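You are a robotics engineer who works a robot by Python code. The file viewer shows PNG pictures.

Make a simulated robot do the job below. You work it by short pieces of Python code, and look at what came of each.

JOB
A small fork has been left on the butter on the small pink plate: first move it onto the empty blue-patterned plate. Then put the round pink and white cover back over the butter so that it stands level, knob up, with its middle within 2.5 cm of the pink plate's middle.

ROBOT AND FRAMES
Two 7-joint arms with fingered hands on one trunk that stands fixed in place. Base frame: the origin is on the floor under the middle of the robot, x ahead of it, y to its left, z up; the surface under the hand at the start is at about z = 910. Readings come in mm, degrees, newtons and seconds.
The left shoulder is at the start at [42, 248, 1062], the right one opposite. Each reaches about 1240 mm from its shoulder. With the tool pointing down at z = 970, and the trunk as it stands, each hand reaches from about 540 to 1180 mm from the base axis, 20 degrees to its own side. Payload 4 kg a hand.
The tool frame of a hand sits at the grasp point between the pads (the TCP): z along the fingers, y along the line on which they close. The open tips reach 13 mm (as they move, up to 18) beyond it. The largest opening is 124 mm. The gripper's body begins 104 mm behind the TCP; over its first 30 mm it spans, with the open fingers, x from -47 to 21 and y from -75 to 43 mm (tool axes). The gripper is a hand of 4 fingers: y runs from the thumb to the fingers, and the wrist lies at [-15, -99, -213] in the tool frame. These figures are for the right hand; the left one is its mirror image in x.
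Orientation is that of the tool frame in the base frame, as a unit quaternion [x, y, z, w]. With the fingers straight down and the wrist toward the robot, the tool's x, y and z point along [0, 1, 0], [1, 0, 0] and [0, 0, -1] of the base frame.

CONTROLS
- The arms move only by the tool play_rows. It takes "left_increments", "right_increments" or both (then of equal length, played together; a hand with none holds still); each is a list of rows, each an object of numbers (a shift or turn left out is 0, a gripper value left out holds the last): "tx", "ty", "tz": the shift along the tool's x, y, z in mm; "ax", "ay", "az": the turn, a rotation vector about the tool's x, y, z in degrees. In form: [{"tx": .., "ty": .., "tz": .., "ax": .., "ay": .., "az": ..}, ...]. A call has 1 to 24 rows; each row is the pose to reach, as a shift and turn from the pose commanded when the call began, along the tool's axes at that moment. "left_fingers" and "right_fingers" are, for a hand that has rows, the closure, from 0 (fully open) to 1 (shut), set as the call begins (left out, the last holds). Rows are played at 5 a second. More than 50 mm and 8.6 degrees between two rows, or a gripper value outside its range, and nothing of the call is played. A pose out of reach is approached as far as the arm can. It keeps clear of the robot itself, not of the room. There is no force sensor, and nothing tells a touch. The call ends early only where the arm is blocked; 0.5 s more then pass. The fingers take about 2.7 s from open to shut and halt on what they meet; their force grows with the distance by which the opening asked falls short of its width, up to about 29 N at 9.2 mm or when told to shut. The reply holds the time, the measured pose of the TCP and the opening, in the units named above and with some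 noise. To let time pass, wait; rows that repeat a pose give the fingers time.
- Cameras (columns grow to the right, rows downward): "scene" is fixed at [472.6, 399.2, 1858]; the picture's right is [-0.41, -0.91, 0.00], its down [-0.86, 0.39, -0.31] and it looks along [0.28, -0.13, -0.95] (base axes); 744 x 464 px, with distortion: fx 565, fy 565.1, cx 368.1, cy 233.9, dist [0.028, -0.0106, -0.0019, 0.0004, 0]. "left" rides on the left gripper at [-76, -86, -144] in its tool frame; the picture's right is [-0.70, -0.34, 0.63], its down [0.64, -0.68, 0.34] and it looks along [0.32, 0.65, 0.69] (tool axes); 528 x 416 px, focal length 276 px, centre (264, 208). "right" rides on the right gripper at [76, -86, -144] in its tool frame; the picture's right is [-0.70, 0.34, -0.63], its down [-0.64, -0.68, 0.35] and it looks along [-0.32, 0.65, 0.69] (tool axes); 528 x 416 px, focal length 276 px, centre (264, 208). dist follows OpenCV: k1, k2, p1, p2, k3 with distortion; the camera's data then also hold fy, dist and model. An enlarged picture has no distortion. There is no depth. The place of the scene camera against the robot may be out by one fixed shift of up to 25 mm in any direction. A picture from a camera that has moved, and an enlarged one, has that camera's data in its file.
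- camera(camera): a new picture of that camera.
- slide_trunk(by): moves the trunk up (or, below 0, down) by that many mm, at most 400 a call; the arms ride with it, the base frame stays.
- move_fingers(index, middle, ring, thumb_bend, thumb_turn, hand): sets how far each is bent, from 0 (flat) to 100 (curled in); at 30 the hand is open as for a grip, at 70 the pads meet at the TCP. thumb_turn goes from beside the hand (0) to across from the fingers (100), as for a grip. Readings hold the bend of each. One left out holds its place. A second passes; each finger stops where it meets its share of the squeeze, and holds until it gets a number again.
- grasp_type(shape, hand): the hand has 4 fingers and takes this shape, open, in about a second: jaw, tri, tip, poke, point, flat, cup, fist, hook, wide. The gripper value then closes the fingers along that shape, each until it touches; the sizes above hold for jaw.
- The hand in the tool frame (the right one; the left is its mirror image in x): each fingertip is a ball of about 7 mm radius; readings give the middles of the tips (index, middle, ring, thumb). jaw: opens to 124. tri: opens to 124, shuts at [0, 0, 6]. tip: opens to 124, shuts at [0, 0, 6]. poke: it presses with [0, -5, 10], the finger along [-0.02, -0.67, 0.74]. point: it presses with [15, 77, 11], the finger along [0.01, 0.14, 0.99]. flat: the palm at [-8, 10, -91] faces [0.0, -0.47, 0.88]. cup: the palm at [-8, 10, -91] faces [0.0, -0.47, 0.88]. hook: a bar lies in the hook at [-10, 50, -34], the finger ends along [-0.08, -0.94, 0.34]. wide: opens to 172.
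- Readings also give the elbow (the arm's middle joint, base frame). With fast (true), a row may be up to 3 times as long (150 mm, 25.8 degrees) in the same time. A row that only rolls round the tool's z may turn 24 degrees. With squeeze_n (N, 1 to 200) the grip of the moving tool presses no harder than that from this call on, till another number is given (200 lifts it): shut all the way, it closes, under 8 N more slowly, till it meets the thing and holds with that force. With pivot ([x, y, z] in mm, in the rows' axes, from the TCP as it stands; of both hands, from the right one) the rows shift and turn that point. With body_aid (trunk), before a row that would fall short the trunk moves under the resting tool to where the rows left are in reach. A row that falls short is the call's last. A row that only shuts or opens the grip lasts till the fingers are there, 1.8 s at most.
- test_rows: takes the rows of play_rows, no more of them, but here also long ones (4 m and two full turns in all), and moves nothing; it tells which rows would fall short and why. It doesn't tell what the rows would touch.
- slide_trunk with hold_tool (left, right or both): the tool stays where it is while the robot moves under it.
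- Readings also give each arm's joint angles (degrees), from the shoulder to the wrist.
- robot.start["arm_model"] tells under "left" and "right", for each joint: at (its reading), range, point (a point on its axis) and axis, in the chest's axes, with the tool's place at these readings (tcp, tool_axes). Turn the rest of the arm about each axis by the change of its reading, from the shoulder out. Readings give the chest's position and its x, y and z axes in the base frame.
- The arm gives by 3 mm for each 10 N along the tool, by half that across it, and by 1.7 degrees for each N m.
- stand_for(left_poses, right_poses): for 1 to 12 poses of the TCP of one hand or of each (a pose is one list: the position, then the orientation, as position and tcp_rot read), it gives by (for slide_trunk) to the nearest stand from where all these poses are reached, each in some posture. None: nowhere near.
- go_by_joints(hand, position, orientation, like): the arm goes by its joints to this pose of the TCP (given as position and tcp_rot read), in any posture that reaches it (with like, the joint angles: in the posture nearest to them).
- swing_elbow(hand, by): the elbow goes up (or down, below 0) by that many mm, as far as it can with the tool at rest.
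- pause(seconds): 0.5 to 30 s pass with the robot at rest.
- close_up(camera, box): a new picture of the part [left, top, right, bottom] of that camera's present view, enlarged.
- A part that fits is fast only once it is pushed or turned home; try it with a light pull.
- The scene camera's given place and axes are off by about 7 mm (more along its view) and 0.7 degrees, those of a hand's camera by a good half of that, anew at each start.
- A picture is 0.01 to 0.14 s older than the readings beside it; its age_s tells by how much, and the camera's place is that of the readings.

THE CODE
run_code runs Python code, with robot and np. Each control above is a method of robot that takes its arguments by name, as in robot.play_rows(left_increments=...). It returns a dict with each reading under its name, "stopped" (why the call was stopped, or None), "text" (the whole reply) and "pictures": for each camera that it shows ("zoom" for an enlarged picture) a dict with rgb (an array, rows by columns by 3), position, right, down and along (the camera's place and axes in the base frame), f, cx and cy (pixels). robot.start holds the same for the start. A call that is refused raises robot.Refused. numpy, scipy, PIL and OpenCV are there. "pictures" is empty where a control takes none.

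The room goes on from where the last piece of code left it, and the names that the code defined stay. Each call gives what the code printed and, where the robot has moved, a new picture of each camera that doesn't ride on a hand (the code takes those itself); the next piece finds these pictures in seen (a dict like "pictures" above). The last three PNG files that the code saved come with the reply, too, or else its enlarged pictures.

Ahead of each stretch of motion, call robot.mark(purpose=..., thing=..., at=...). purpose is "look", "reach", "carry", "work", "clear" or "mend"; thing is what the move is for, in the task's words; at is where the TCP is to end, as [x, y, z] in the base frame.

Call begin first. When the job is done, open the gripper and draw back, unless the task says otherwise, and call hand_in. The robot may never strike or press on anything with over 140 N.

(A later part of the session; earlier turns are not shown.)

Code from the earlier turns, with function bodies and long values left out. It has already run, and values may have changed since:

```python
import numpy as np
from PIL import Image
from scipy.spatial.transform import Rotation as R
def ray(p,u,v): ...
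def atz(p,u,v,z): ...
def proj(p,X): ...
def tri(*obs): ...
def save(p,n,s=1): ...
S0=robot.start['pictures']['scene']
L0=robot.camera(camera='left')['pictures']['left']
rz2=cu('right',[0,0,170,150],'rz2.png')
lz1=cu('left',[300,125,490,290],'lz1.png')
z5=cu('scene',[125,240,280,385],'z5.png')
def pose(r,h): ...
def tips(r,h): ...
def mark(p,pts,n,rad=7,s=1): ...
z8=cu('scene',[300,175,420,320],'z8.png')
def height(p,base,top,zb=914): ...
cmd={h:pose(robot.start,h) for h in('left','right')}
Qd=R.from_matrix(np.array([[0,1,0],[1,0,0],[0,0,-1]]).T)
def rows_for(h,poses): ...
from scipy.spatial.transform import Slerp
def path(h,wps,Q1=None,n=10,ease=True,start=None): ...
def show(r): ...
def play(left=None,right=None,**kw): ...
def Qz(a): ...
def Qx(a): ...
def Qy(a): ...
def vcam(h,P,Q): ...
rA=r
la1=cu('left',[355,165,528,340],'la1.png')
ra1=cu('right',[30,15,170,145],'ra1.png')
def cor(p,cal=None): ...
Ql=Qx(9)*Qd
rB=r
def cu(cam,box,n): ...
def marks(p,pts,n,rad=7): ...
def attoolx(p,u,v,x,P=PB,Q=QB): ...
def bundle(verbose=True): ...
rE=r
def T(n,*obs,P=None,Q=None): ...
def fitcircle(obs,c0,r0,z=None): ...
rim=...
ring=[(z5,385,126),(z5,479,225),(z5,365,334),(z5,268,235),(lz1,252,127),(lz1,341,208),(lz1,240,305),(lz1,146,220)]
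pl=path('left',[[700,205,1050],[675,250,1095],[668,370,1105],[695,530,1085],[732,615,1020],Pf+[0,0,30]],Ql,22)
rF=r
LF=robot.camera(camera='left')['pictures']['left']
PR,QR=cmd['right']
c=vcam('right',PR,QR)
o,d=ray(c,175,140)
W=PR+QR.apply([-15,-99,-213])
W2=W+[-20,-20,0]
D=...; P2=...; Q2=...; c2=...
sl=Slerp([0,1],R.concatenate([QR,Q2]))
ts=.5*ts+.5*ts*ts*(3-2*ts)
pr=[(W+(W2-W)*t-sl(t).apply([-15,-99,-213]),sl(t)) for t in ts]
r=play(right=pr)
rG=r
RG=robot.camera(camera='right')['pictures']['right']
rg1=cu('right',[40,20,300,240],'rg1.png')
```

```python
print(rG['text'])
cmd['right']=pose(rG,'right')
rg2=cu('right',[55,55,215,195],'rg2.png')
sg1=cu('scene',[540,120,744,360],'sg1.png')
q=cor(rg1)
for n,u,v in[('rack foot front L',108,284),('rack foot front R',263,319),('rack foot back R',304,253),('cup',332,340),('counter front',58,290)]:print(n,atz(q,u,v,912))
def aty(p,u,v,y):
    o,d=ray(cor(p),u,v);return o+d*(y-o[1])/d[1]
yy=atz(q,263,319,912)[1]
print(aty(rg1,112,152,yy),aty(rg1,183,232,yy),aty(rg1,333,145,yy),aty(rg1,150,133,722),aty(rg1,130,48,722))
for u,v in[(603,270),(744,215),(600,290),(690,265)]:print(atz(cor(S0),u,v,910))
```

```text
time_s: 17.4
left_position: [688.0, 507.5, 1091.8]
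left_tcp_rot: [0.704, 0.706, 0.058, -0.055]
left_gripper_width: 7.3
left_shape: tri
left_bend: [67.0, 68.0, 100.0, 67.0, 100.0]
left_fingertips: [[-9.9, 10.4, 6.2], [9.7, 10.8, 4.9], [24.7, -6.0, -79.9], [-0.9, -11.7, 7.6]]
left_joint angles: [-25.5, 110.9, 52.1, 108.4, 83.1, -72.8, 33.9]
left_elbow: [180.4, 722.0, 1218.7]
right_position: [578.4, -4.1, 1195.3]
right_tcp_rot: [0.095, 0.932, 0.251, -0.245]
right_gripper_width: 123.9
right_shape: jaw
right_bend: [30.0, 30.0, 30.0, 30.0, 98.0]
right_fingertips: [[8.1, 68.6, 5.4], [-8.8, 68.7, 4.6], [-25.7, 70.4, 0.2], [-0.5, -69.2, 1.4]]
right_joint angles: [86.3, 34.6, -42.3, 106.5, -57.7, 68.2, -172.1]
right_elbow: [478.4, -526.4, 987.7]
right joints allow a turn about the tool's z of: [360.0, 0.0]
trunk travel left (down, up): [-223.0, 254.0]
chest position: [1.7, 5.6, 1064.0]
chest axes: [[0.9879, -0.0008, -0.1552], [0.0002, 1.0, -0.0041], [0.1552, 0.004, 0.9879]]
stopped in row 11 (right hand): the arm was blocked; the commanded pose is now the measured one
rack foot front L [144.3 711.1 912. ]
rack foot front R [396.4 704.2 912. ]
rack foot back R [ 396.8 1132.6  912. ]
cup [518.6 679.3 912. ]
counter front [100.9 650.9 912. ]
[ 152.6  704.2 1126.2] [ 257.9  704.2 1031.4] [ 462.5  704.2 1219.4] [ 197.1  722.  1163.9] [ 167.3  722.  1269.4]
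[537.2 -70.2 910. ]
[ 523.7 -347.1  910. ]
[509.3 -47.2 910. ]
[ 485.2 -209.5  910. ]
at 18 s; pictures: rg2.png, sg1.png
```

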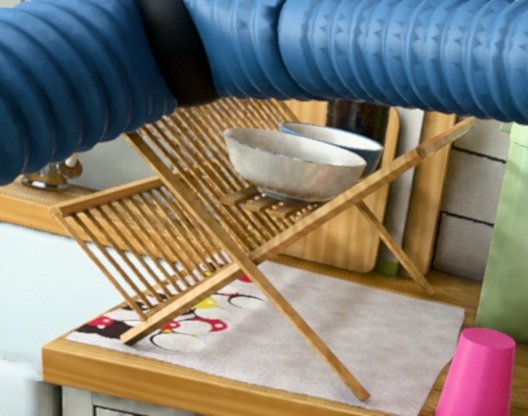

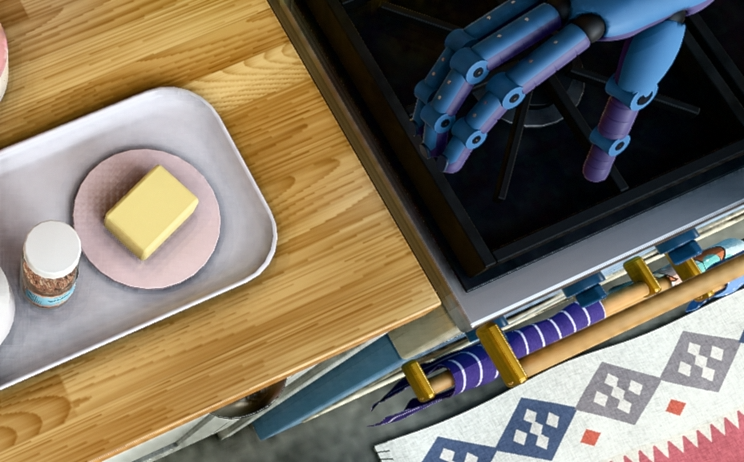

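```python
AM=robot.start['arm_model']
def fk(h,q,r):
    m=AM[h];pts=np.array(m['point'],float);axs=np.array(m['axis'],float);tcp=np.array(m['tcp'],float);Tm=np.array(m['tool_axes'],float).T
    Rr=np.eye(3);tt=np.zeros(3);P=[];A=[]
    for i in range(7):
        p=Rr@pts[i]+tt;a=Rr@axs[i];a/=np.linalg.norm(a);P.append(p);A.append(a)
        Ri=R.from_rotvec(a*np.radians(q[i]-m['at'][i])).as_matrix();Rr=Ri@Rr;tt=Ri@(tt-p)+p
    C=np.array(r['chest axes']).T;c=np.array(r['chest position'])
    return C@(Rr@tcp+tt)+c,R.from_matrix(C@Rr@Tm),np.array(P)@C.T+c,np.array(A)@C.T
def simik(h,q,r,poses,w=np.ones(7),sub=4):
    q=np.array(q,float);out=[];Pp,Qp=fk(h,q,r)[:2]
    for P,Q in poses:
        for k in range(1,sub+1):
            Pt=Pp+(np.array(P)-Pp)*k/sub;Qt=R.from_rotvec((Q*Qp.inv()).as_rotvec()*k/sub)*Qp
            for _ in range(2):
                p,qq,Ps,As=fk(h,q,r);J=np.vstack([np.cross(As,p-Ps).T/1000,As.T]);e=np.r_[(Pt-p)/1000,(Qt*qq.inv()).as_rotvec()]
                Wm=np.diag(1/w);q+=np.degrees(Wm@J.T@np.linalg.solve(J@Wm@J.T+1e-7*np.eye(6),e))
        Pp,Qp=np.array(P),Q;out.append((q.copy(),fk(h,q,r)[2][3]))
    return out
for rr in (robot.start,rA,rE,rF,rG):
    p,q,Ps,_=fk('left',rr['left_joint angles'],rr);print(p-rr['left_position'],Ps[3],rr['left_elbow'],rr['chest position'])
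o=simik('left',rE['left_joint angles'],rE,pl[:13]+[pose(rF,'left')]);print(o[-1],rF['left_joint angles'],rF['left_elbow'])
o=simik('left',rA['left_joint angles'],rA,[pose(rB,'left')]);print(o[-1],rB['left_joint angles'],rB['left_elbow'])
o=simik('left',robot.start['left_joint angles'],rA,[([672,430,1165],Qx(7)*Qd),([698,280,1145],Qx(12)*Qd),pose(rA,'left')],sub=15);print(o[-1],rA['left_joint angles'],rA['left_elbow'])
o=simik('right',robot.start['right_joint angles'],rA,[pose(rA,'right')],sub=20);print(o[-1],rA['right_joint angles'],rA['right_elbow'])
o=simik('right',rF['right_joint angles'],rF,pr[:9]+[pose(rG,'right')]);print(o[-1],rG['right_joint angles'],rG['right_elbow'])
```

```text
[-4.8 -4.3  7.7] [  73.   744.6 1217.5] [71.7, 738.3, 1218.5] [6.7, 4.1, 1065.4]
[-4.4 -4.4  7.2] [ 335.3  550.6 1364.9] [333.4, 557.5, 1363.5] [8.7, -0.9, 1064.9]
[-4.6 -4.4  6.5] [ 343.8  579.6 1323.4] [343.2, 583.0, 1323.9] [8.4, 0.9, 1063.7]
[-5.3 -4.8  8.3] [ 178.3  721.7 1222.9] [174.8, 724.8, 1222.7] [8.0, 0.9, 1065.0]
[-5.6 -2.4  8.8] [ 174.2  725.3 1222.9] [180.4, 722.0, 1218.7] [1.7, 5.6, 1064.0]
(array([-26.2, 110.3,  52.3, 108.2,  83. , -72.2,  33.4]), array([ 180.5,  722.2, 1218.8])) [-25.3, 110.5, 52.2, 108.9, 83.0, -72.9, 34.0] [174.8, 724.8, 1222.7]
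(array([-38.9, 136.2,  54.1, 117. ,  75.2, -66.7,  71.1]), array([ 350.6,  580.5, 1313.6])) [-38.2, 136.6, 54.5, 117.4, 75.6, -67.3, 71.5] [348.5, 583.6, 1314.1]
(array([-18.3, 151.9,  35.6, 112.5,  93.9, -55.4,  63.9]), array([ 283.1,  468.1, 1466.2])) [-32.5, 140.3, 57.2, 112.8, 83.4, -74.2, 63.9] [333.4, 557.5, 1363.5]
(array([ 101.4,   40. ,  -64.9,  103.6,  -93.9,   80.7, -160.6]), array([ 461.6, -561.9, 1093.1])) [101.6, 40.7, -64.7, 104.3, -93.7, 80.6, -160.6] [455.1, -562.0, 1097.5]
(array([  87.5,   34.9,  -44.5,  106.7,  -57.2,   66.7, -172.5]), array([ 479.9, -527.6,  998. ])) [86.3, 34.6, -42.3, 106.5, -57.7, 68.2, -172.1] [478.4, -526.4, 987.7]
at 18 s; pictures: none, as the robot has not moved
```

```python
def swing(h,q,r,by):
    q=np.array(q,float);z0=fk(h,q,r)[2][3][2];P,Q=fk(h,q,r)[:2];rng=np.array(AM[h]['range'])
    for _ in range(600):
        p,qq,Ps,As=fk(h,q,r)
        if abs(Ps[3][2]-z0)>=abs(by):break
        J=np.vstack([np.cross(As,p-Ps).T/1000,As.T]);n=np.linalg.svd(J)[2][-1]
        dz=sum(n[i]*np.cross(As[i],Ps[3]-Ps[i])[2] for i in range(3));n*=np.sign(dz*by)
        e=np.r_[(P-p)/1000,(Q*qq.inv()).as_rotvec()];q2=q+n*.5+np.degrees(np.linalg.pinv(J)@e)
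        if (q2<rng[:,0]).any() or (q2>rng[:,1]).any():break
        q=q2
    return q
def clear(h,q,r):
    Ps=fk(h,q,r)[2];pts=np.vstack([np.linspace(Ps[1],Ps[3],15),np.linspace(Ps[3],Ps[5],15)])
    lo=np.array([100,700,900]);hi=np.array([470,1130,1220])
    return np.linalg.norm(np.maximum(0,np.maximum(lo-pts,pts-hi)),axis=1).min()-60
cmd['left']=pose(rF,'left')
for by in(0,120,180):
    q0=swing('left',rG['left_joint angles'],rG,by);print('swing',by,q0,fk('left',q0,rG)[2][3])
    for psi in(0,45,70,90):
        Qf=Qz(psi)*Ql;Pf=np.array([742,573.5,934])+Qz(psi).apply([0,56,0])
        pp=path('left',[(cmd['left'][0]+Pf)/2+[0,10,30],Pf+[0,0,30]],Qf,14)+[(Pf,Qf)]
        o=simik('left',q0,rG,pp,sub=2);print(psi,Pf,o[-1],'min clear',round(min(clear('left',q,rG) for q,_ in o)),round(clear('left',o[-1][0],rG)))
pr2=path('right',[[730,-100,1110]],Qz(45)*Qd,12)
for q,e in simik('right',rG['right_joint angles'],rG,pr2):print(q,e)
```

```text
swing 0 [-25.5 110.9  52.1 108.4  83.1 -72.8  33.9] [ 174.2  725.3 1222.9]
0 [742.  629.5 934. ] (array([-37.5, 106.7,  46.2,  98.1,  78.3, -56. ,  24.4]), array([ 179.6,  740.3, 1162.3])) min clear -60 -60
45 [702.4 613.1 934. ] (array([-35.5, 112. ,  42.6, 103.6,  66.1, -81.1,  75.5]), array([ 207.3,  722.6, 1197.4])) min clear -60 -60
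70 [689.4 592.7 934. ] (array([-37.2, 117.8,  42.1, 101.9,  72.3, -94.4,  98.7]), array([ 244.5,  698.5, 1224.1])) min clear -56 -56
90 [686.  573.5 934. ] (array([ -39.6,  122.3,   42.6,   98.2,   81.3, -102.9,  116.3]), array([ 277.2,  675.9, 1239. ])) min clear -55 -29
swing 120 [ -4.9 123.9  20.8 108.4  94.1 -55.7  34.4] [ 140.1  674.3 1343.9]
0 [742.  629.5 934. ] (array([-19.5, 117.7,  17.3,  98.1,  88. , -42.2,  26.6]), array([ 185.9,  705. , 1265. ])) min clear -35 -35
45 [702.4 613.1 934. ] (array([-18.5, 129.5,  10.8, 103.6,  79.1, -61.2,  82. ]), array([ 221.5,  646.5, 1342.7])) min clear 49 49
70 [689.4 592.7 934. ] (array([-21.8, 136.8,  10.7, 101.9,  88.9, -72.1, 102.4]), array([ 261.5,  601.2, 1372.1])) min clear 62 95
90 [686.  573.5 934. ] (array([-25.1, 141.6,  11.1,  98.2, 100. , -79.8, 116. ]), array([ 295.1,  567.1, 1382.4])) min clear 65 123
swing 180 [ -1.1 132.2  10.8 108.4 101.1 -46.5  32.8] [ 131.6  630.3 1403.1]
0 [742.  629.5 934. ] (array([-16.5, 124.8,   7.8,  98.1,  94.4, -34.4,  26.4]), array([ 197. ,  673.8, 1316.8])) min clear -2 -2
45 [702.4 613.1 934. ] (array([-17. , 141.5,  -0.7, 103.6,  87.2, -48.4,  83.9]), array([ 245.1,  574.1, 1410.4])) min clear 96 96
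70 [689.4 592.7 934. ] (array([-20.5, 148.9,  -1. , 101.9,  99.1, -59. , 101.4]), array([ 284.9,  519.1, 1430.5])) min clear 129 145
90 [686.  573.5 934. ] (array([-23.9, 153.3,  -0.7,  98.2, 111.1, -67.6, 112.5]), array([ 316.7,  483.6, 1431.8])) min clear 132 175
[  87.    34.9  -43.6  105.6  -59.5   69.1 -172.1] [ 473.5 -523.   997.4]
[  88.2   35.7  -44.8  105.2  -61.6   70.  -171.4] [ 470.8 -529.1 1006.6]
[  89.6   36.6  -46.4  104.9  -64.2   71.2 -170.5] [ 467.8 -535.4 1017.3]
[  91.2   37.5  -48.1  104.5  -67.3   72.4 -169.6] [ 464.9 -541.2 1028.8]
[  92.8   38.2  -50.1  104.1  -70.7   73.8 -168.5] [ 462.2 -546.  1040.4]
[  94.5   38.8  -52.2  103.7  -74.4   75.3 -167.4] [ 460.1 -549.4 1051.7]
[  96.    39.1  -54.3  103.3  -78.2   76.8 -166.3] [ 458.7 -551.6 1062.2]
[  97.4   39.3  -56.4  102.9  -82.    78.2 -165.3] [ 458.  -552.4 1071.7]
[  98.7   39.4  -58.3  102.5  -85.6   79.6 -164.3] [ 457.8 -552.1 1079.8]
[  99.7   39.3  -60.1  102.1  -88.8   80.8 -163.4] [ 458.2 -551.1 1086.5]
[ 100.6   39.1  -61.6  101.8  -91.6   81.8 -162.7] [ 458.8 -549.8 1091.7]
[ 101.1   39.   -62.8  101.5  -93.6   82.6 -162.2] [ 459.5 -548.4 1095.4]
at 18 s; pictures: none, as the robot has not moved
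```

```python
robot.mark(purpose='mend',thing='left elbow away from the dish rack',at=[690,505,1092])
r=robot.swing_elbow(hand='left',by=135);show(r);rH=r;print(r['text'][-300:])
rh1=cu('right',[40,10,300,230],'rh1.png')
lh1=cu('left',[240,60,500,310],'lh1.png')
```

```text
t 19.2 stopped None
left [ 689.1  506.2 1093.4] err [-1.6  1.6  1.4] rot err [0. 0. 0.] w 7.7 [67.0, 68.0, 100.0, 67.0, 100.0] [[-9.1, 9.7, 6.6], [7.5, 10.4, 5.4], [24.7, -6.0, -79.9], [-0.6, -11.5, 6.4]] elbow [148.1, 672.7, 1345.7] j [-4.9, 124.3, 20.4, 108.7, 94.2, -55.3, 34.6]
right [ 579.2   -6.2 1195.9] err [ 0.8 -2.1  0.6] rot err [-0.3 -0.4 -0.2] w 123.9 [30.0, 30.0, 30.0, 30.0, 98.0] [[8.1, 68.6, 5.4], [-8.8, 68.7, 4.6], [-25.7, 70.4, 0.2], [-0.5, -69.2, 1.4]] elbow [476.4, -525.5, 993.0] j [86.4, 34.8, -42.3, 106.6, -57.8, 68.3, -172.3]
, 0.2], [-0.5, -69.2, 1.4]]
right_joint angles: [86.4, 34.8, -42.3, 106.6, -57.8, 68.3, -172.3]
right_elbow: [476.4, -525.5, 993.0]
trunk travel left (down, up): [-223.0, 254.0]
chest position: [4.0, 3.6, 1065.5]
chest axes: [[0.9879, -0.0006, -0.1551], [0.0, 1.0, -0.0037], [0.1551, 0.0037, 0.9879]]
at 19 s; pictures: scene, rh1.png, lh1.png
```

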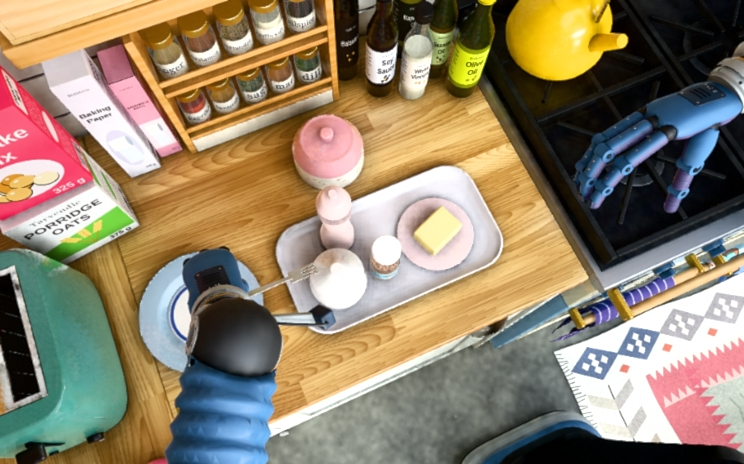

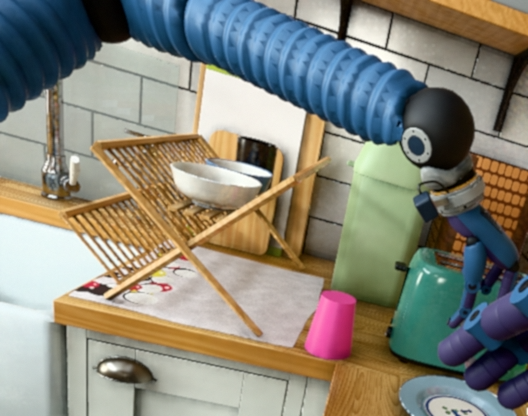

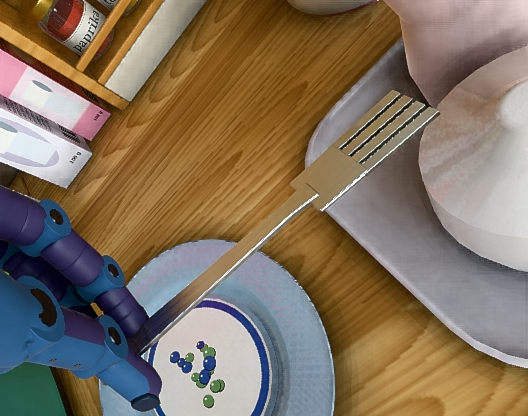

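```python
Qf=Qz(70)*Ql;Pf=np.array([742,573.5,934])+Qz(70).apply([0,56,0])
pl=path('left',[[688,565,1055],Pf+[0,0,25]],Qf,14)
pr2=path('right',[[730,-100,1110]],Qz(45)*Qd,14)
o=simik('left',rH['left_joint angles'],rH,pl+[(Pf,Qf)],sub=2)
print([round(clear('left',q,rH)) for q,_ in o],o[-1])
print([ (P+Q.apply([-126,0,-7])).round().tolist() for P,Q in pl])
t=robot.test_rows(left_increments=rows_for('left',pl),right_increments=rows_for('right',pr2))['text'];print(t)
if 'every row' in t and min(clear('left',q,rH) for q,_ in o)>50:
    robot.mark(purpose='carry',thing='small fork',at=[float(x) for x in Pf])
    r=play(pl,pr2);rI=r
    li1=cu('left',[200,30,528,416],'li1.png')
    si1=cu('scene',[125,240,280,385],'si1.png')
```

```text
[64, 69, 74, 80, 87, 94, 98, 101, 102, 103, 104, 104, 104, 104, 96] (array([-21.6, 136.7,  10.2, 102.2,  88.8, -71.8, 102.5]), array([ 262.2,  599.8, 1374.1]))
[[697.0, 386.0, 1076.0], [705.0, 396.0, 1072.0], [715.0, 409.0, 1066.0], [725.0, 423.0, 1060.0], [737.0, 439.0, 1052.0], [748.0, 455.0, 1043.0], [760.0, 470.0, 1031.0], [771.0, 485.0, 1018.0], [780.0, 499.0, 1004.0], [789.0, 512.0, 990.0], [795.0, 523.0, 977.0], [801.0, 534.0, 965.0], [805.0, 543.0, 954.0], [807.0, 550.0, 946.0]]
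every row is in reach
left fingertips at the last pose, as now bent (base frame): [[699.0, 598.0, 953.0], [684.0, 605.0, 956.0], [675.0, 590.0, 1043.0], [683.0, 581.0, 953.0]]
right fingertips at the last pose, as now bent (base frame): [[775.0, -50.0, 1105.0], [787.0, -62.0, 1106.0], [799.0, -73.0, 1111.0], [683.0, -153.0, 1110.0]]
t 23.1 stopped None
left [687.9 592.4 959.4] err [-1.5 -0.3  0.4] rot err [ 0.3  0.  -0. ] w 7.7 [67.0, 68.0, 100.0, 67.0, 100.0] [[-9.1, 9.7, 6.6], [7.5, 10.4, 5.4], [24.7, -6.0, -79.9], [-0.6, -11.5, 6.4]] elbow [239.7, 615.5, 1370.0] j [-18.2, 134.2, 12.3, 103.3, 87.9, -76.4, 101.0]
right [ 732.3 -101.  1111.8] err [ 2.3 -1.   1.8] rot err [-0.3 -0.2 -0.3] w 123.9 [30.0, 30.0, 30.0, 30.0, 98.0] [[8.1, 68.6, 5.4], [-8.8, 68.7, 4.6], [-25.7, 70.4, 0.2], [-0.5, -69.2, 1.4]] elbow [462.1, -554.3, 1096.6] j [101.7, 39.4, -62.2, 102.7, -93.7, 83.3, -161.2]
at 23 s; pictures: scene, li1.png, si1.png
```

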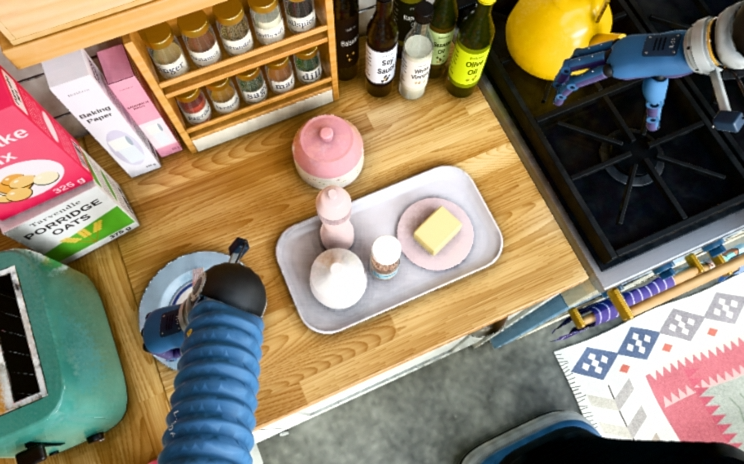

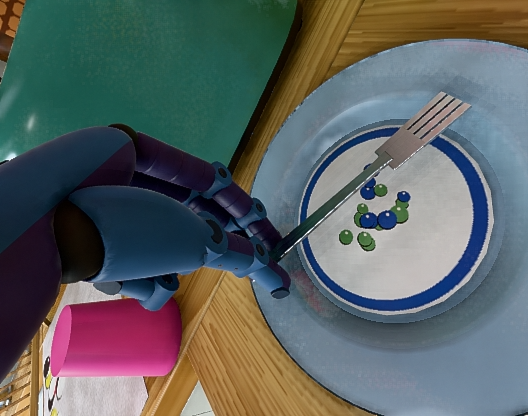

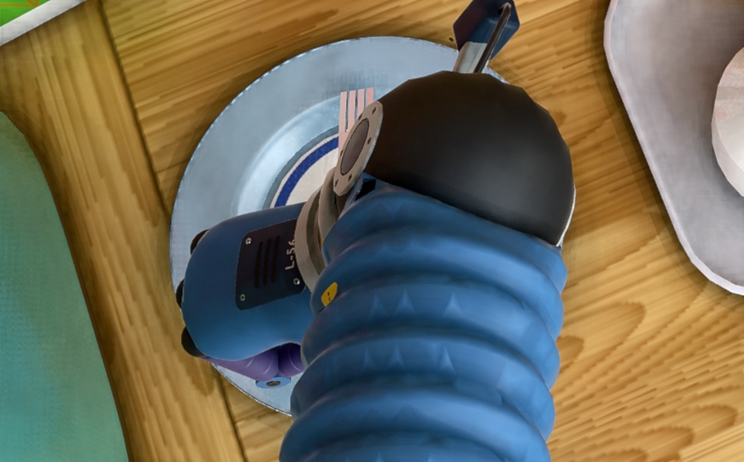

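```python
PI,QI=pose(rI,'left')
T('tineFar',(li1,441,92),(si1,340,90),P=PI,Q=QI);T('tineNear',(li1,471,106),(si1,374,87),P=PI,Q=QI)
T('b1',(li1,346,237),(z5,373,271),(lz1,246,246),(lh1,209,401));T('b3',(li1,404,197),(z5,383,191),(lz1,233,182),(lh1,200,345))
print(fitcircle(ring+[(li1,300,215),(li1,488,215),(li1,385,310),(li1,350,139),(li1,460,280)],[745,580,915],55))
print(fitcircle(rim+[(li1,462,39),(li1,251,222),(li1,300,375),(li1,320,84)],[745,580,930],105))
print('cup',atz(cor(li1),180,338,911))
```

```text
tineFar [809.6 562.6 938.6] [2. 2.] ('tool', array([-126.3,   13.5,    0.8]))
tineNear [803.2 545.3 942.6] [1.4 1.4] ('tool', array([-125.6,   -4.9,   -3.2]))
b1 [720.1 580.2 917.8] [1.4 1.2 1.6 1.4] 
b3 [757.  562.2 918.3] [1.7 1.5 1.  1.2] 
(array([741.6, 573.1,  54.2, 917.3]), array([ 0.4, -0.7, -0.2,  0.9,  0.5, -0.7,  0.2,  0.5, -0.1, -0.5,  1.1,
       -1.6,  0.3]))
(array([742. , 572.7,  99.9, 928.2]), array([-0. , -0.3, -0. ,  1.3, -1.1,  1.5,  2.1, -0.6, -0.2, -1.2, -0.5,
        0.9, -0.4,  0.8, -1.9,  0.2, -2.2, -5.2,  5.5,  1.2]))
cup [537.2 684.  911. ]
at 23 s; pictures: none, as the robot has not moved
```

```python
Pf2=np.array([689.9,592.7,935.5])
r=play(path('left',[Pf2],Qf,5))
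robot.mark(purpose='clear',thing='small fork',at=[690,590,1000])
r=play([(Pf2,Qf)]*2,left_fingers=0.76);rJ=r
lj1=cu('left',[200,30,528,416],'lj1.png')
```

```text
t 24.5 stopped None
left [691.1 591.4 936.2] err [ 1.2 -1.3  0.7] rot err [ 0.3  0.  -0. ] w 7.7 [67.0, 67.0, 100.0, 67.0, 100.0] [[-9.1, 9.7, 6.6], [7.5, 10.4, 5.4], [24.7, -6.0, -79.9], [-0.6, -11.5, 6.4]] elbow [254.9, 615.1, 1366.0] j [-20.2, 134.1, 12.4, 103.5, 86.8, -75.1, 102.7]
right [ 732.3 -101.1 1111.7] err [ 2.3 -1.1  1.7] rot err [-0.3 -0.2 -0.3] w 123.9 [30.0, 30.0, 30.0, 30.0, 98.0] [[8.1, 68.6, 5.4], [-8.8, 68.7, 4.6], [-25.7, 70.4, 0.2], [-0.5, -69.2, 1.4]] elbow [462.1, -554.3, 1096.6] j [101.7, 39.4, -62.2, 102.7, -93.7, 83.3, -161.2]
t 26.2 stopped None
left [691.  591.3 936.5] err [ 1.1 -1.4  1. ] rot err [ 0.3  0.  -0. ] w 29.8 [60.0, 61.0, 95.0, 60.0, 100.0] [[-8.4, 22.9, 5.4], [7.9, 21.8, 4.9], [23.6, -10.3, -66.2], [-0.4, -23.2, 7.6]] elbow [254.9, 615.1, 1366.0] j [-20.2, 134.1, 12.4, 103.5, 86.8, -75.1, 102.7]
right [ 732.2 -101.1 1111.7] err [ 2.2 -1.1  1.7] rot err [-0.3 -0.2 -0.3] w 123.9 [30.0, 30.0, 30.0, 30.0, 98.0] [[8.1, 68.6, 5.4], [-8.8, 68.7, 4.6], [-25.7, 70.4, 0.2], [-0.5, -69.2, 1.4]] elbow [462.1, -554.3, 1096.6] j [101.7, 39.4, -62.2, 102.7, -93.7, 83.3, -161.2]
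at 26 s; pictures: scene, lj1.png
```

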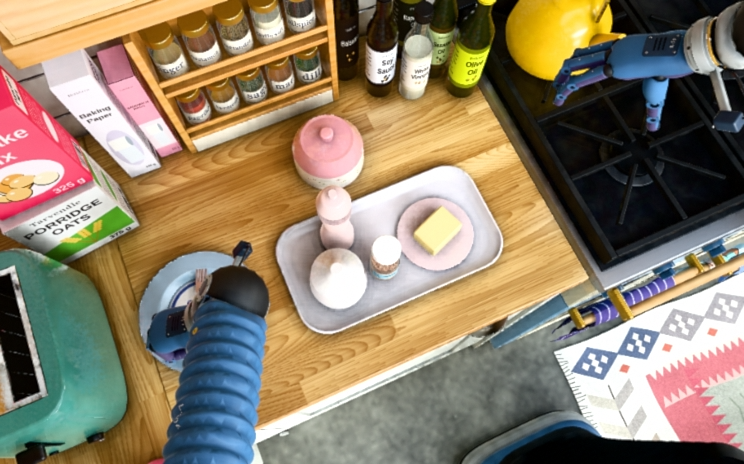

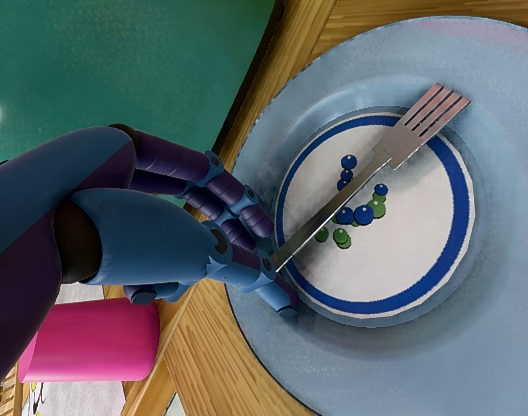

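```python
T('shelf corner',(S0,19,68),(LF,58/1.8,168/1.8))
T('mill top',(z8,284,58),(RG,582/1.8,388/1.8))
sj1=cu('scene',[283,105,373,195],'sj1.png')
sj2=cu('scene',[380,185,495,280],'sj2.png')
rj1=cu('right',[175,5,285,115],'rj1.png')
```

```text
shelf corner [1014.2  618.6 1253.4] [0.5 0.5] 
mill top [ 766.4  321.2 1104.7] [7.6 7.6]
at 26 s; pictures: sj1.png, sj2.png, rj1.png
```

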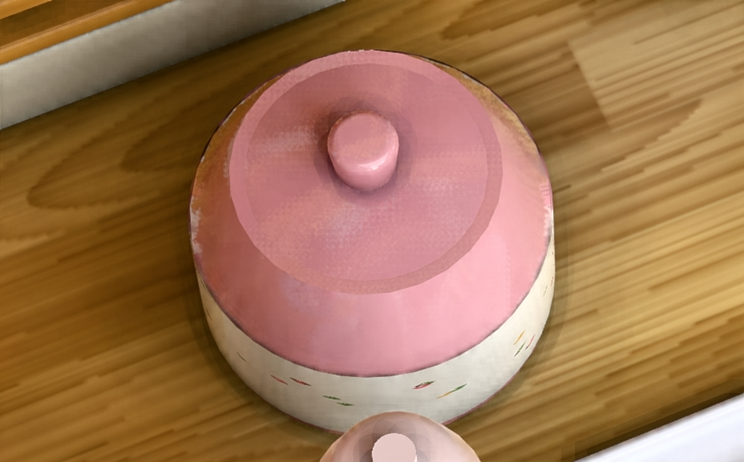

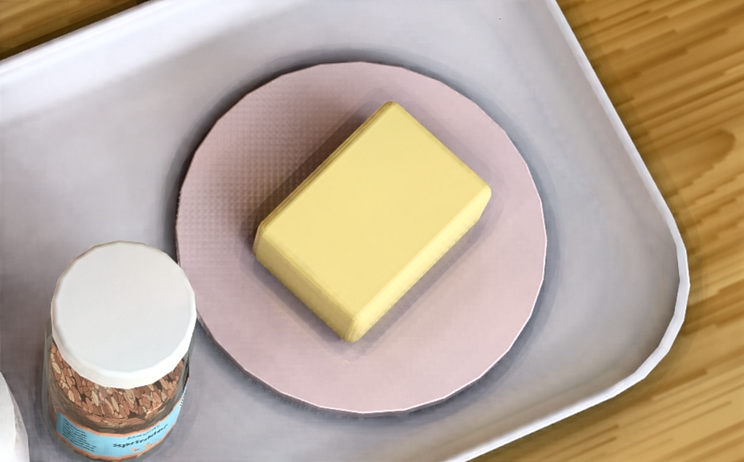

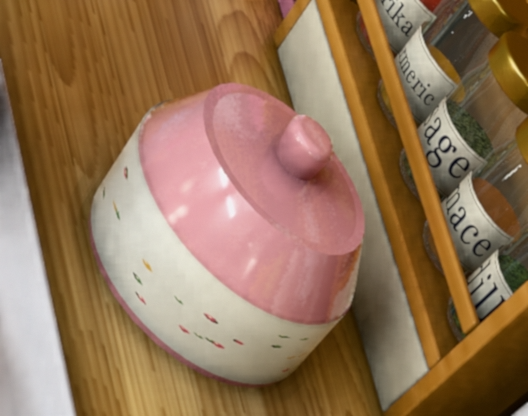

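```python
K=T('knob top',(sj1,363,137),(rj1,312,135),(rz2,190,81))
top=[(sj1,230,170),(sj1,502,170),(sj1,365,294),(sj1,365,51),(sj1,270,260),(sj1,462,258),(rj1,205,115),(rj1,222,84),(rj1,340,255),(rj1,255,213),(rj1,362,225),(rz2,9,62),(rz2,240,237),(rz2,320,185),(rz2,100,188),(rz2,70,15)]
print('top rim',fitcircle(top,[918,274,990],42))
mid=[(sj1,365,376),(sj1,200,272),(sj1,250,340),(sj1,480,342),(sj1,545,262),(rj1,140,150),(rj1,200,262),(rj1,310,323),(rz2,230,323),(rz2,100,293),(rz2,330,287)]
print('band',fitcircle(mid,[918,274,950],58))
bot=[(sj1,290,416),(sj1,460,415),(rj1,92,240),(rj1,150,337),(rj1,250,386),(rz2,200,395),(rz2,60,362)]
print('bottom',fitcircle(bot,[918,274,910],56))
print('knob dia',70*np.linalg.norm(K-S0['position'])/sj1['f']*0.99)
pk=[(sj2,358,62),(sj2,546,240),(sj2,370,412),(sj2,177,230),(sj2,500,125),(sj2,225,114),(sj2,492,360),(sj2,240,366),(la1,164,195),(la1,365,36),(la1,385,395),(la1,235,335),(la1,215,88),(ra1,73,185),(ra1,170,100),(ra1,450,295),(ra1,340,391),(ra1,160,315)]
print('pink plate',fitcircle(pk,[710,165,922],64))
bc=[atz(cor(sj2),u,v,948.5) for u,v in[(392,101),(491,190),(355,318),(258,229)]];print(bc,np.mean(bc,axis=0),[np.linalg.norm(b-np.mean(bc,axis=0)) for b in bc])
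Kp=np.array([K[0],K[1],1000.])
pl=path('left',[[693,585,1000],[760,530,1095],[870,430,1135],[912,320,1110],[K[0],K[1],1055]],Qd,22)
sl=Slerp([0,1],R.concatenate([Qf,Qd]))
w=np.clip((np.arange(1,23)-2)/17,0,1);w=.5*w+.5*w*w*(3-2*w)
pl=[(P,sl(x)) for (P,_),x in zip(pl,w)]
rest=[(Kp,Qd),([K[0],K[1],1060],Qd),([820,190,1070],Qd),([710,167,1060],Qd),([710,167,1010],Qd)]
o=simik('left',rJ['left_joint angles'],rJ,pl+rest,sub=2)
for (P,Q),(q,e) in zip(pl+rest,o):print(np.array(P),q,e,round(clear('left',q,rJ)))
print(robot.test_rows(left_increments=rows_for('left',pl+rest[:1]))['text'])
```

```text
knob top [ 919.4  274.9 1006.9] [1.1 1.4 0.5] 
top rim (array([919.9, 275.4,  44.7, 985.4]), array([-0.2,  0.5, -0.1,  0.6, -0.4,  0.5, -0.6,  0.6,  0.2,  1.6, -1.7,
        0.5, -0.6,  0.2, -2. ,  1. ]))
band (array([919.6, 275.3,  61.4, 958.2]), array([-0.3, -0.2,  0.5,  0.1,  0.8, -0.1,  0.6, -0.2, -0.5, -0.7, -0. ]))
bottom (array([918.9, 274.8,  61. , 907.4]), array([ 0.3, -1.2, -0.4, -0.1, -0.2,  0.4,  1.3]))
knob dia 23.08982522998854
pink plate (array([710.1, 164. ,  65.2, 919.9]), array([ 0.5,  0.4,  0.6,  0.4,  0.8,  0.5, -1. ,  1.1, -0.4,  0.3,  1.2,
       -2.4, -0.9,  1. ,  0.2, -0.6,  0.7, -2.7]))
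[array([742.3, 140.2, 948.5]), array([698.7, 123.5, 948.5]), array([676.1, 187. , 948.5]), array([718.4, 203.5, 948.5])] [708.9 163.5 948.5] [np.float64(40.7634437659879), np.float64(41.32255656023157), np.float64(40.32376560813254), np.float64(41.070698878726134)]
[689.6 591.7 949.6] [-20.4 134.2  12.8 102.3  87.6 -75.3 101.3] [ 253.5  612.8 1365.3] 89
[689.6 590.3 966.7] [-19.3 134.4  13.  101.9  88.6 -76.2 100.2] [ 248.2  611.  1371.1] 96
[690.8 587.8 986.1] [-17.6 134.2  13.4 101.9  88.8 -76.1  97.3] [ 238.6  612.4 1375.6] 101
[ 694.7  583.2 1007. ] [-16.3 134.   14.2 101.6  89.1 -75.7  93.8] [ 230.6  613.1 1379.8] 107
[ 702.4  575.8 1028.3] [-15.4 134.1  15.5 100.9  89.6 -75.1  89.9] [ 226.1  612.  1383.6] 115
[ 714.4  565.5 1049.3] [-15.2 134.4  17.3  99.6  90.5 -74.1  85.7] [ 226.   609.1 1386.9] 124
[ 730.3  552.6 1069.2] [-15.7 135.   19.5  97.8  91.5 -72.7  81.1] [ 230.3  604.5 1389.5] 130
[ 749.6  537.7 1087.1] [-16.9 135.8  22.   95.6  92.8 -71.1  76.4] [ 238.8  598.4 1391.1] 134
[ 771.3  521.8 1102.4] [-18.5 136.6  24.6  93.   94.2 -69.2  71.4] [ 250.6  591.5 1391.1] 139
[ 794.4  505.  1114.7] [-20.6 137.6  27.3  90.2  95.8 -67.1  66.3] [ 264.9  584.  1389.6] 142
[ 817.8  486.9 1123.9] [-22.9 138.5  30.   87.3  97.5 -65.   61.2] [ 280.7  576.  1386.6] 146
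[ 840.   466.7 1130.2] [-25.3 139.6  32.7  84.6  99.2 -63.   56.3] [ 297.1  567.6 1382.5] 149
[ 860.   444.1 1133.9] [-27.6 140.7  35.2  82.3 100.9 -61.1  51.7] [ 313.3  558.8 1377.9] 152
[ 876.8  418.7 1135.4] [-29.7 141.8  37.7  80.5 102.5 -59.4  47.6] [ 328.3  549.8 1373.4] 155
[ 889.9  391.6 1134.3] [-31.6 142.8  39.9  79.4 103.9 -57.8  44.2] [ 341.8  541.  1369.1] 158
[ 899.8  365.  1130. ] [-33.3 143.8  41.8  78.7 105.  -56.2  41.5] [ 353.7  533.3 1364.6] 161
[ 906.9  341.  1122.1] [-34.8 144.5  43.3  78.6 105.7 -54.6  39.4] [ 364.   527.1 1359.6] 162
[ 911.8  320.8 1110.6] [-36.2 145.   44.4  78.9 106.  -52.9  37.8] [ 372.7  522.9 1353.9] 162
[ 915.   305.  1096.2] [-37.5 145.3  45.1  79.5 106.  -51.2  36.9] [ 380.   520.3 1348.1] 161
[ 917.   292.6 1081.1] [-38.2 146.1  44.7  80.2 105.1 -50.   38.8] [ 386.3  514.  1346.4] 165
[ 918.4  282.7 1067. ] [-38.8 146.8  44.3  80.8 104.3 -48.9  40.4] [ 391.7  509.  1344.5] 168
[ 919.4  274.9 1055. ] [-39.3 147.3  43.9  81.3 103.6 -48.   41.8] [ 396.2  504.8 1342.8] 171
[ 919.4  274.9 1000. ] [-41.4 147.3  41.7  83.6 100.1 -43.9  45.7] [ 406.1  506.2 1328.4] 162
[ 919.4  274.9 1060. ] [-39.1 147.4  44.   81.  103.9 -48.3  41.4] [ 395.4  504.3 1344.3] 172
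[ 820  190 1070] [-30.4 148.9  41.9  97.4  99.2 -48.5  57.8] [ 353.   492.9 1398.8] 213
[ 710  167 1060] [-22.2 146.7  39.8 113.5  94.2 -48.7  70.4] [ 297.   511.2 1430.4] 216
[ 710  167 1010] [-24.7 147.5  37.6 115.7  88.1 -45.7  76.2] [ 315.2  506.3 1420.8] 215
every row is in reach
left fingertips at the last pose, as now bent (base frame): [[942.0, 265.0, 995.0], [941.0, 282.0, 995.0], [909.0, 298.0, 1067.0], [896.0, 274.0, 993.0]]
at 26 s; pictures: scene
```

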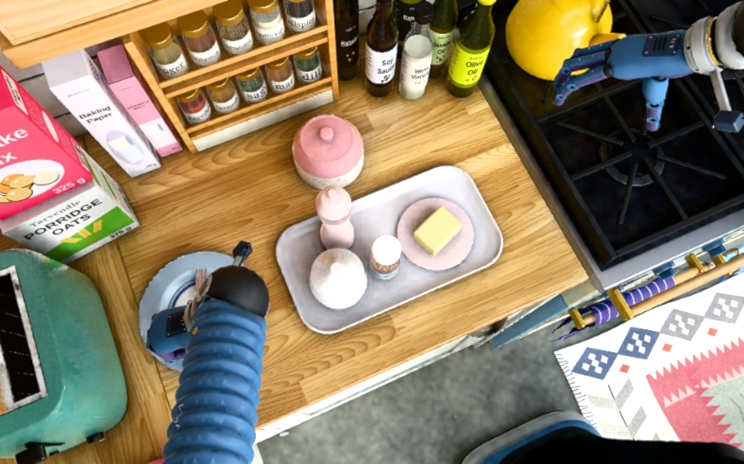

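```python
robot.mark(purpose='reach',thing='round pink and white cover',at=[919,275,1005])
pl[-1]=(np.array([K[0],K[1],1050.]),Qd)
r=play(pl,left_fingers=0.63);rK=r
LK=robot.camera(camera='left')['pictures']['left'];LK['cam']='left'
lk1=cu('left',[220,170,440,380],'lk1.png')
rk1=cu('right',[175,0,295,115],'rk1.png')
sk1=cu('scene',[125,240,280,385],'sk1.png')
```

```text
t 31.1 stopped None
left [ 918.7  273.4 1050.2] err [-0.7 -1.5  0.2] rot err [0.2 0.2 0.3] w 47.0 [55.0, 55.0, 95.0, 54.0, 100.0] [[-8.7, 30.2, 5.3], [8.7, 30.1, 5.4], [23.6, -10.3, -66.2], [0.1, -30.8, 7.3]] elbow [402.7, 538.0, 1300.4] j [-45.0, 142.7, 55.7, 82.9, 93.6, -55.5, 45.1]
right [ 733.1 -103.2 1110.2] err [ 3.1 -3.2  0.2] rot err [-0.3 -0.1 -0.3] w 123.9 [30.0, 30.0, 30.0, 30.0, 98.0] [[8.1, 68.6, 5.4], [-8.8, 68.7, 4.6], [-25.7, 70.4, 0.2], [-0.5, -69.2, 1.4]] elbow [463.3, -554.3, 1100.1] j [101.6, 39.4, -62.3, 102.9, -93.8, 83.3, -161.1]
at 31 s; pictures: scene, lk1.png, rk1.png, sk1.png
```

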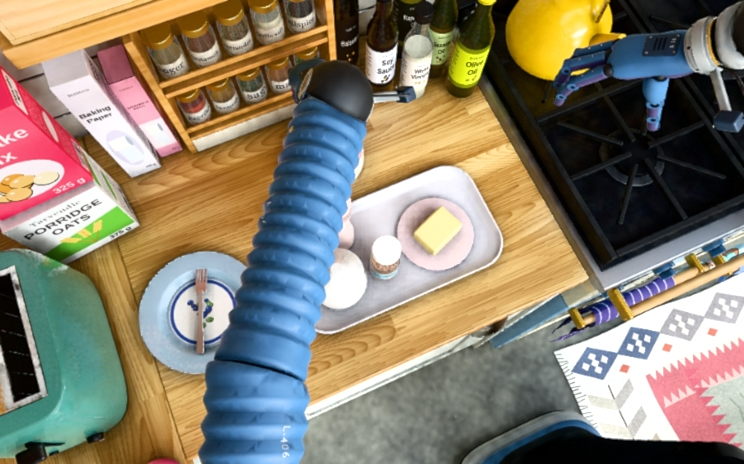

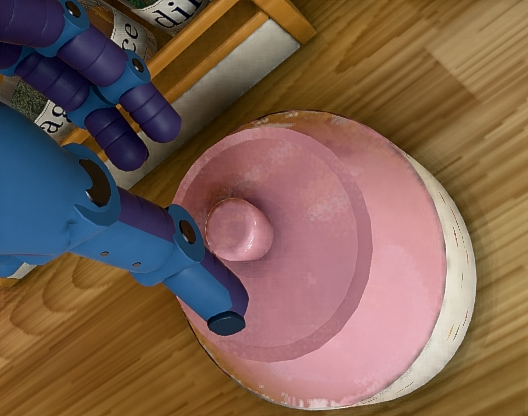

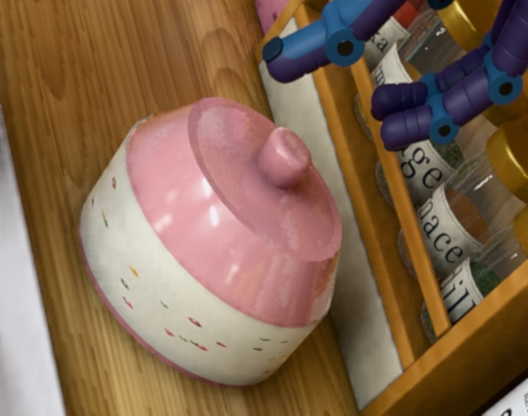

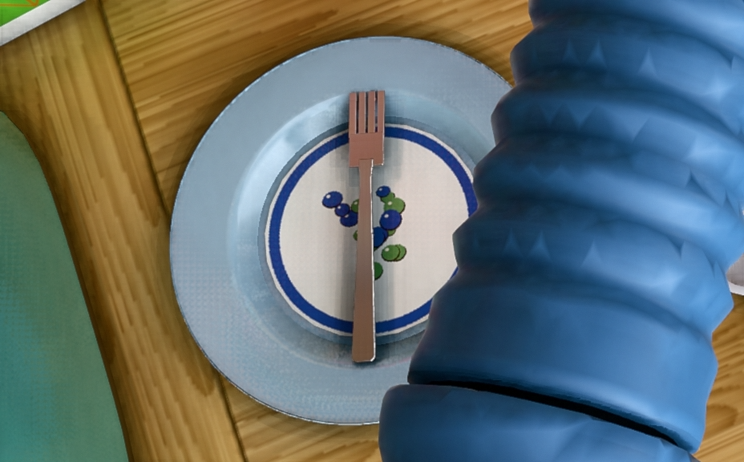

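```python
PK,QK=pose(rK,'left')
K2=T('knob top',(sj1,363,137),(rk1,293,147),(rz2,190,81),(lk1,231,227),P=PK,Q=QK)
print(atz(cor(lk1),231,227,1007),atz(cor(rk1),293,147,1007))
T('idx',(rk1,398,131),(lk1,163,123),P=PK,Q=QK)
T('mid',(rk1,387,101),(lk1,128,152),P=PK,Q=QK)
T('thumb',(rk1,285,64),(lk1,228,303),P=PK,Q=QK)
print(tips(rK,'left'),[proj(cor(rk1),x) for x in tips(rK,'left')],[proj(cor(lk1),x) for x in tips(rK,'left')])
print('top rim',fitcircle(top+[(lk1,372,245),(lk1,270,361),(lk1,272,126),(lk1,345,320),(lk1,343,162),(lk1,190,168)],[918,274,990],42))
for z in(984,987,990):
    print(z,proj(cor(rk1),[919.4-8,274.9-8,z]),proj(cor(lk1),[919.4-8,274.9-8,z]),proj(cor(rj1),[919.4-6,274.9-9.5,z]))
```

```text
knob top [ 919.   275.  1007.4] [1.2 1.  0.4 0.9] ('tool', array([ 1.4,  0.4, 42.8]))
[ 918.5  275.7 1007. ] [ 917.9  274.4 1007. ]
idx [ 950.3  265.6 1042.5] [0.8 0.8] ('tool', array([-8. , 31.6,  7.5]))
mid [ 951.1  284.4 1041.7] [0.6 0.6] ('tool', array([10.8, 32.5,  8.4]))
thumb [ 886.   272.  1041.4] [1.5 1.5] ('tool', array([ -1.2, -32.7,   8.9]))
[[ 948.9  264.9 1044.8]
 [ 948.7  282.3 1044.7]
 [ 908.5  296.8 1116.5]
 [ 887.9  273.3 1043. ]] [array([397.9, 126.5]), array([387.7,  96.7]), array([ 422.5, -121.1]), array([287.3,  57.2])] [array([161.7, 120.7]), array([128.5, 150. ]), array([-52.5, 240.3]), array([219.5, 293.6])]
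top rim (array([919.8, 275.4,  44.8, 985.6]), array([-0.3,  0.4, -0.3,  0.6, -0.6,  0.3, -0.8,  0.2,  0.4,  1.7, -1.7,
        0.2, -0.5,  0.2, -2.1,  0.7,  0. ,  1.5, -0.2,  0.1, -0.4,  0.6]))
984 [258.3 190.9] [286.3 239.4] [280.7 184.6]
987 [261.8 186.3] [282.9 238.3] [284.4 179.8]
990 [265.3 181.6] [279.3 237.2] [288.1 175. ]
at 31 s; pictures: none, as the robot has not moved
```

```python
Pk=np.array([918.3,276.0,1004.3])
r=play(path('left',[Pk],Qd,6));rL0=r
e=np.array(r['left_position'])-[917.8,275,1005]
print(e)
if np.abs(e).max()<3.5 and not r['stopped']:
    r=play([(Pk-0.7*e,Qd)]*3,left_fingers=1.0,squeeze_n=25);rL=r
ll1=cu('left',[170,130,440,380],'ll1.png')
rl1=cu('right',[175,0,295,115],'rl1.png')
```

```text
t 32.6 stopped None
left [ 918.2  274.5 1005.5] err [-0.1 -1.5  1.2] rot err [0.2 0.2 0.3] w 47.0 [55.0, 55.0, 95.0, 54.0, 100.0] [[-8.7, 30.2, 5.3], [8.7, 30.1, 5.4], [23.6, -10.3, -66.2], [0.1, -30.8, 7.3]] elbow [409.6, 543.7, 1288.0] j [-46.7, 142.3, 53.9, 84.8, 91.1, -52.4, 47.7]
right [ 733.3 -103.3 1110.2] err [ 3.3 -3.3  0.2] rot err [-0.3 -0.1 -0.3] w 123.9 [30.0, 30.0, 30.0, 30.0, 98.0] [[8.1, 68.6, 5.4], [-8.8, 68.7, 4.6], [-25.7, 70.4, 0.2], [-0.5, -69.2, 1.4]] elbow [463.3, -554.3, 1100.1] j [101.6, 39.4, -62.3, 102.8, -93.8, 83.3, -161.1]
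[ 0.4 -0.5  0.5]
t 35.3 stopped None
left [ 919.   273.8 1003.7] err [ 1.  -2.6 -0.2] rot err [0.2 0.2 0.3] w 0.0 [71.0, 71.0, 97.0, 71.0, 100.0] [[-9.6, 2.3, 3.8], [7.0, 2.8, 4.8], [24.3, -10.3, -71.2], [-1.0, -2.6, 6.1]] elbow [409.6, 543.7, 1288.0] j [-46.7, 142.3, 53.8, 84.8, 91.0, -52.3, 47.8]
right [ 733.3 -103.3 1110.2] err [ 3.3 -3.3  0.2] rot err [-0.3 -0.1 -0.3] w 123.9 [30.0, 30.0, 30.0, 30.0, 98.0] [[8.1, 68.6, 5.4], [-8.8, 68.7, 4.6], [-25.7, 70.4, 0.2], [-0.5, -69.2, 1.4]] elbow [463.3, -554.3, 1100.1] j [101.6, 39.4, -62.3, 102.8, -93.8, 83.3, -161.1]
at 36 s; pictures: scene, ll1.png, rl1.png
```

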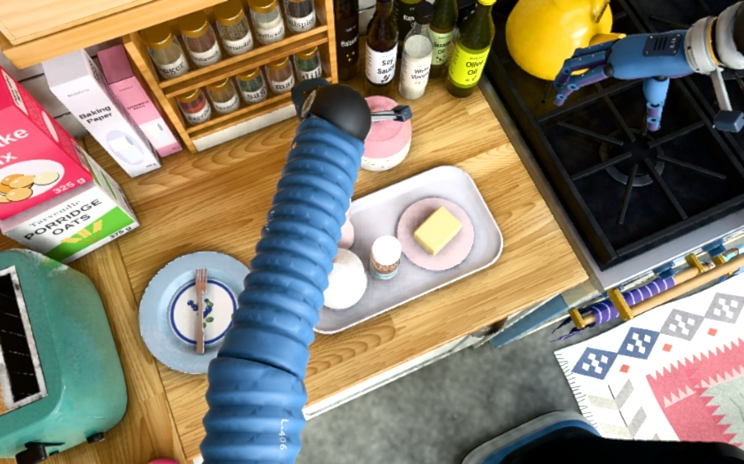

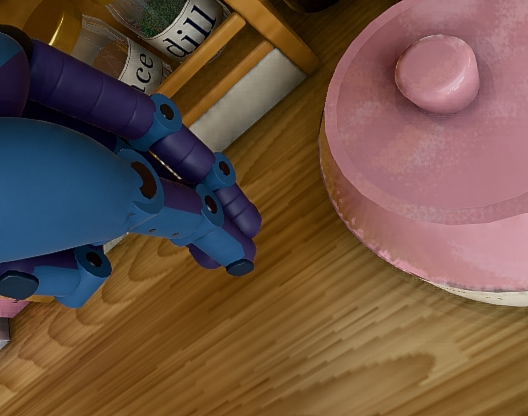

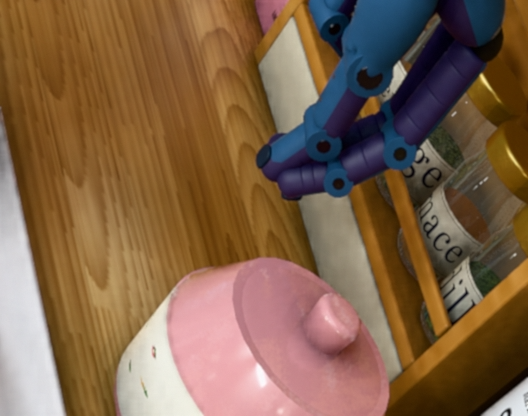

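```python
LL=robot.camera(camera='left')['pictures']['left'];LL['cam']='left';save(LL,'ll.png',1.8)
rl2=cu('right',[185,55,305,165],'rl2.png')
sl1=cu('scene',[320,20,500,185],'sl1.png')
K3=T('knob top',(ll1,433,67),(rl1,340,316))
for n,u,v in[('soy',380,96),('vinegar',412,99),('balsamic',346,80)]:print(n,atz(cor(S0),u,v,910))
S1=seen['scene']
d=np.abs(S1['rgb'].astype(int)-S0['rgb'].astype(int)).mean(2)
print(d[0:95,372:465].mean(),d[200:290,400:500].mean())
```

```text
knob top [ 918.8  182.  1004.3] [0.2 0.2] 
soy [1001.9  136.7  910. ]
vinegar [971.5  83.9 910. ]
balsamic [1060.1  181.8  910. ]
5.476249764195434 10.35977777777778
at 39 s; pictures: ll.png, rl2.png, sl1.png
```

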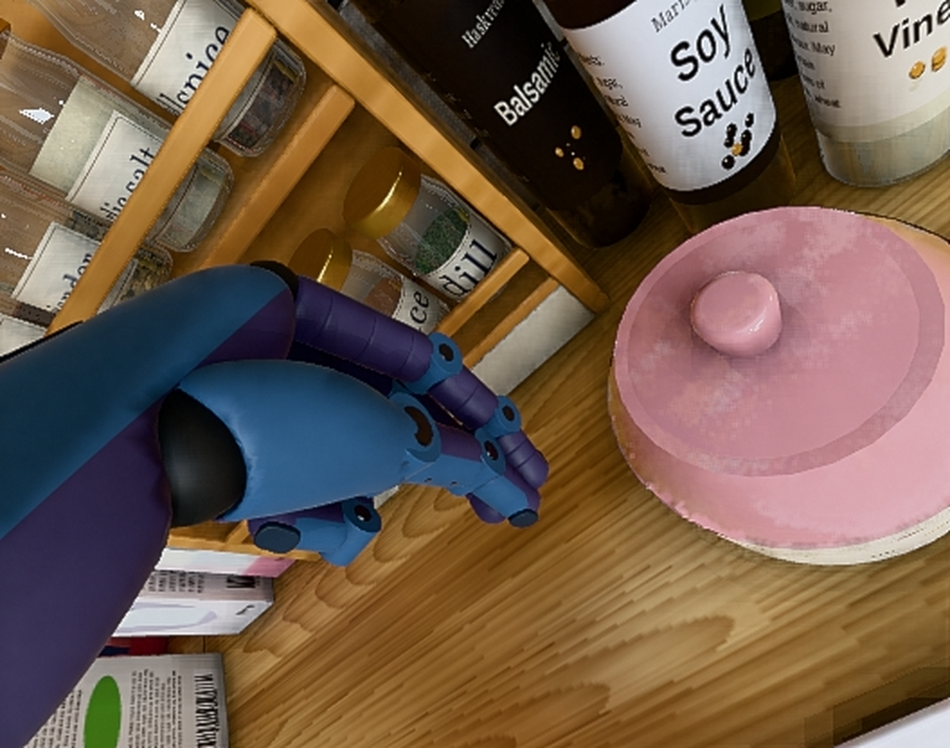

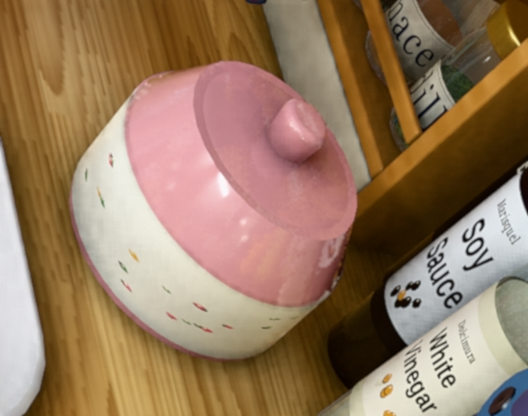

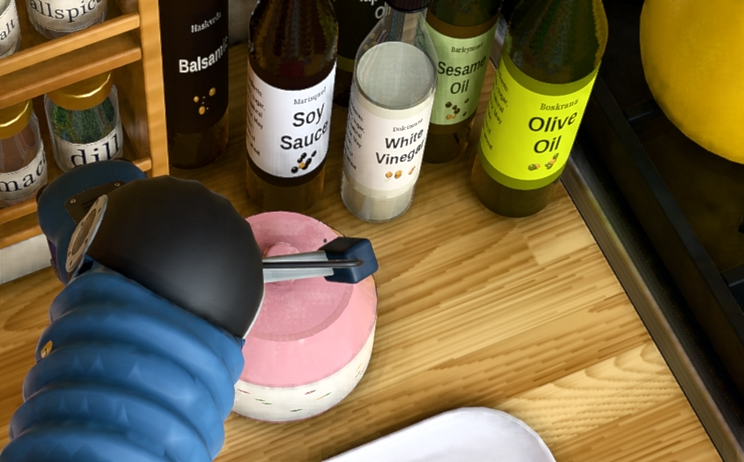

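```python
K3=T('knob top',(ll1,433,67),(rl2,307,119),(LL,733/1.8,306/1.8))
tp=[(rl2,195,95),(rl2,222,61),(rl2,335,238),(rl2,250,203),(rl2,357,200),(LL,617/1.8,360/1.8),(LL,770/1.8,476/1.8),(LL,790/1.8,207/1.8),(LL,941/1.8,300/1.8),(LL,880/1.8,422/1.8),(LL,680/1.8,247/1.8)]
c,e=fitcircle(tp,[918,180,990],44,z=985.5);print(c,e)
print(atz(cor(ll1),433,67,1007),atz(cor(rl2),307,119,1007))
bt=[(sl1,295,421),(sl1,375,350),(sl1,345,402)]
for o in bt: print(np.linalg.norm(atz(cor(o[0]),o[1],o[2],909)[:2]-c[:2]))
```

```text
knob top [ 917.7  182.  1006.1] [0.3 0.5 0.3] 
[919.2 182.1  44.7] [-0.4  0.3  0.7 -0.9  0.2 -0.6  1.6  0.2  0.7 -1.2 -0.5]
[ 916.9  182.4 1007. ] [ 917.4  181.1 1007. ]
61.81397305489091
65.21302712154626
64.57180158413588
at 39 s; pictures: none, as the robot has not moved
```

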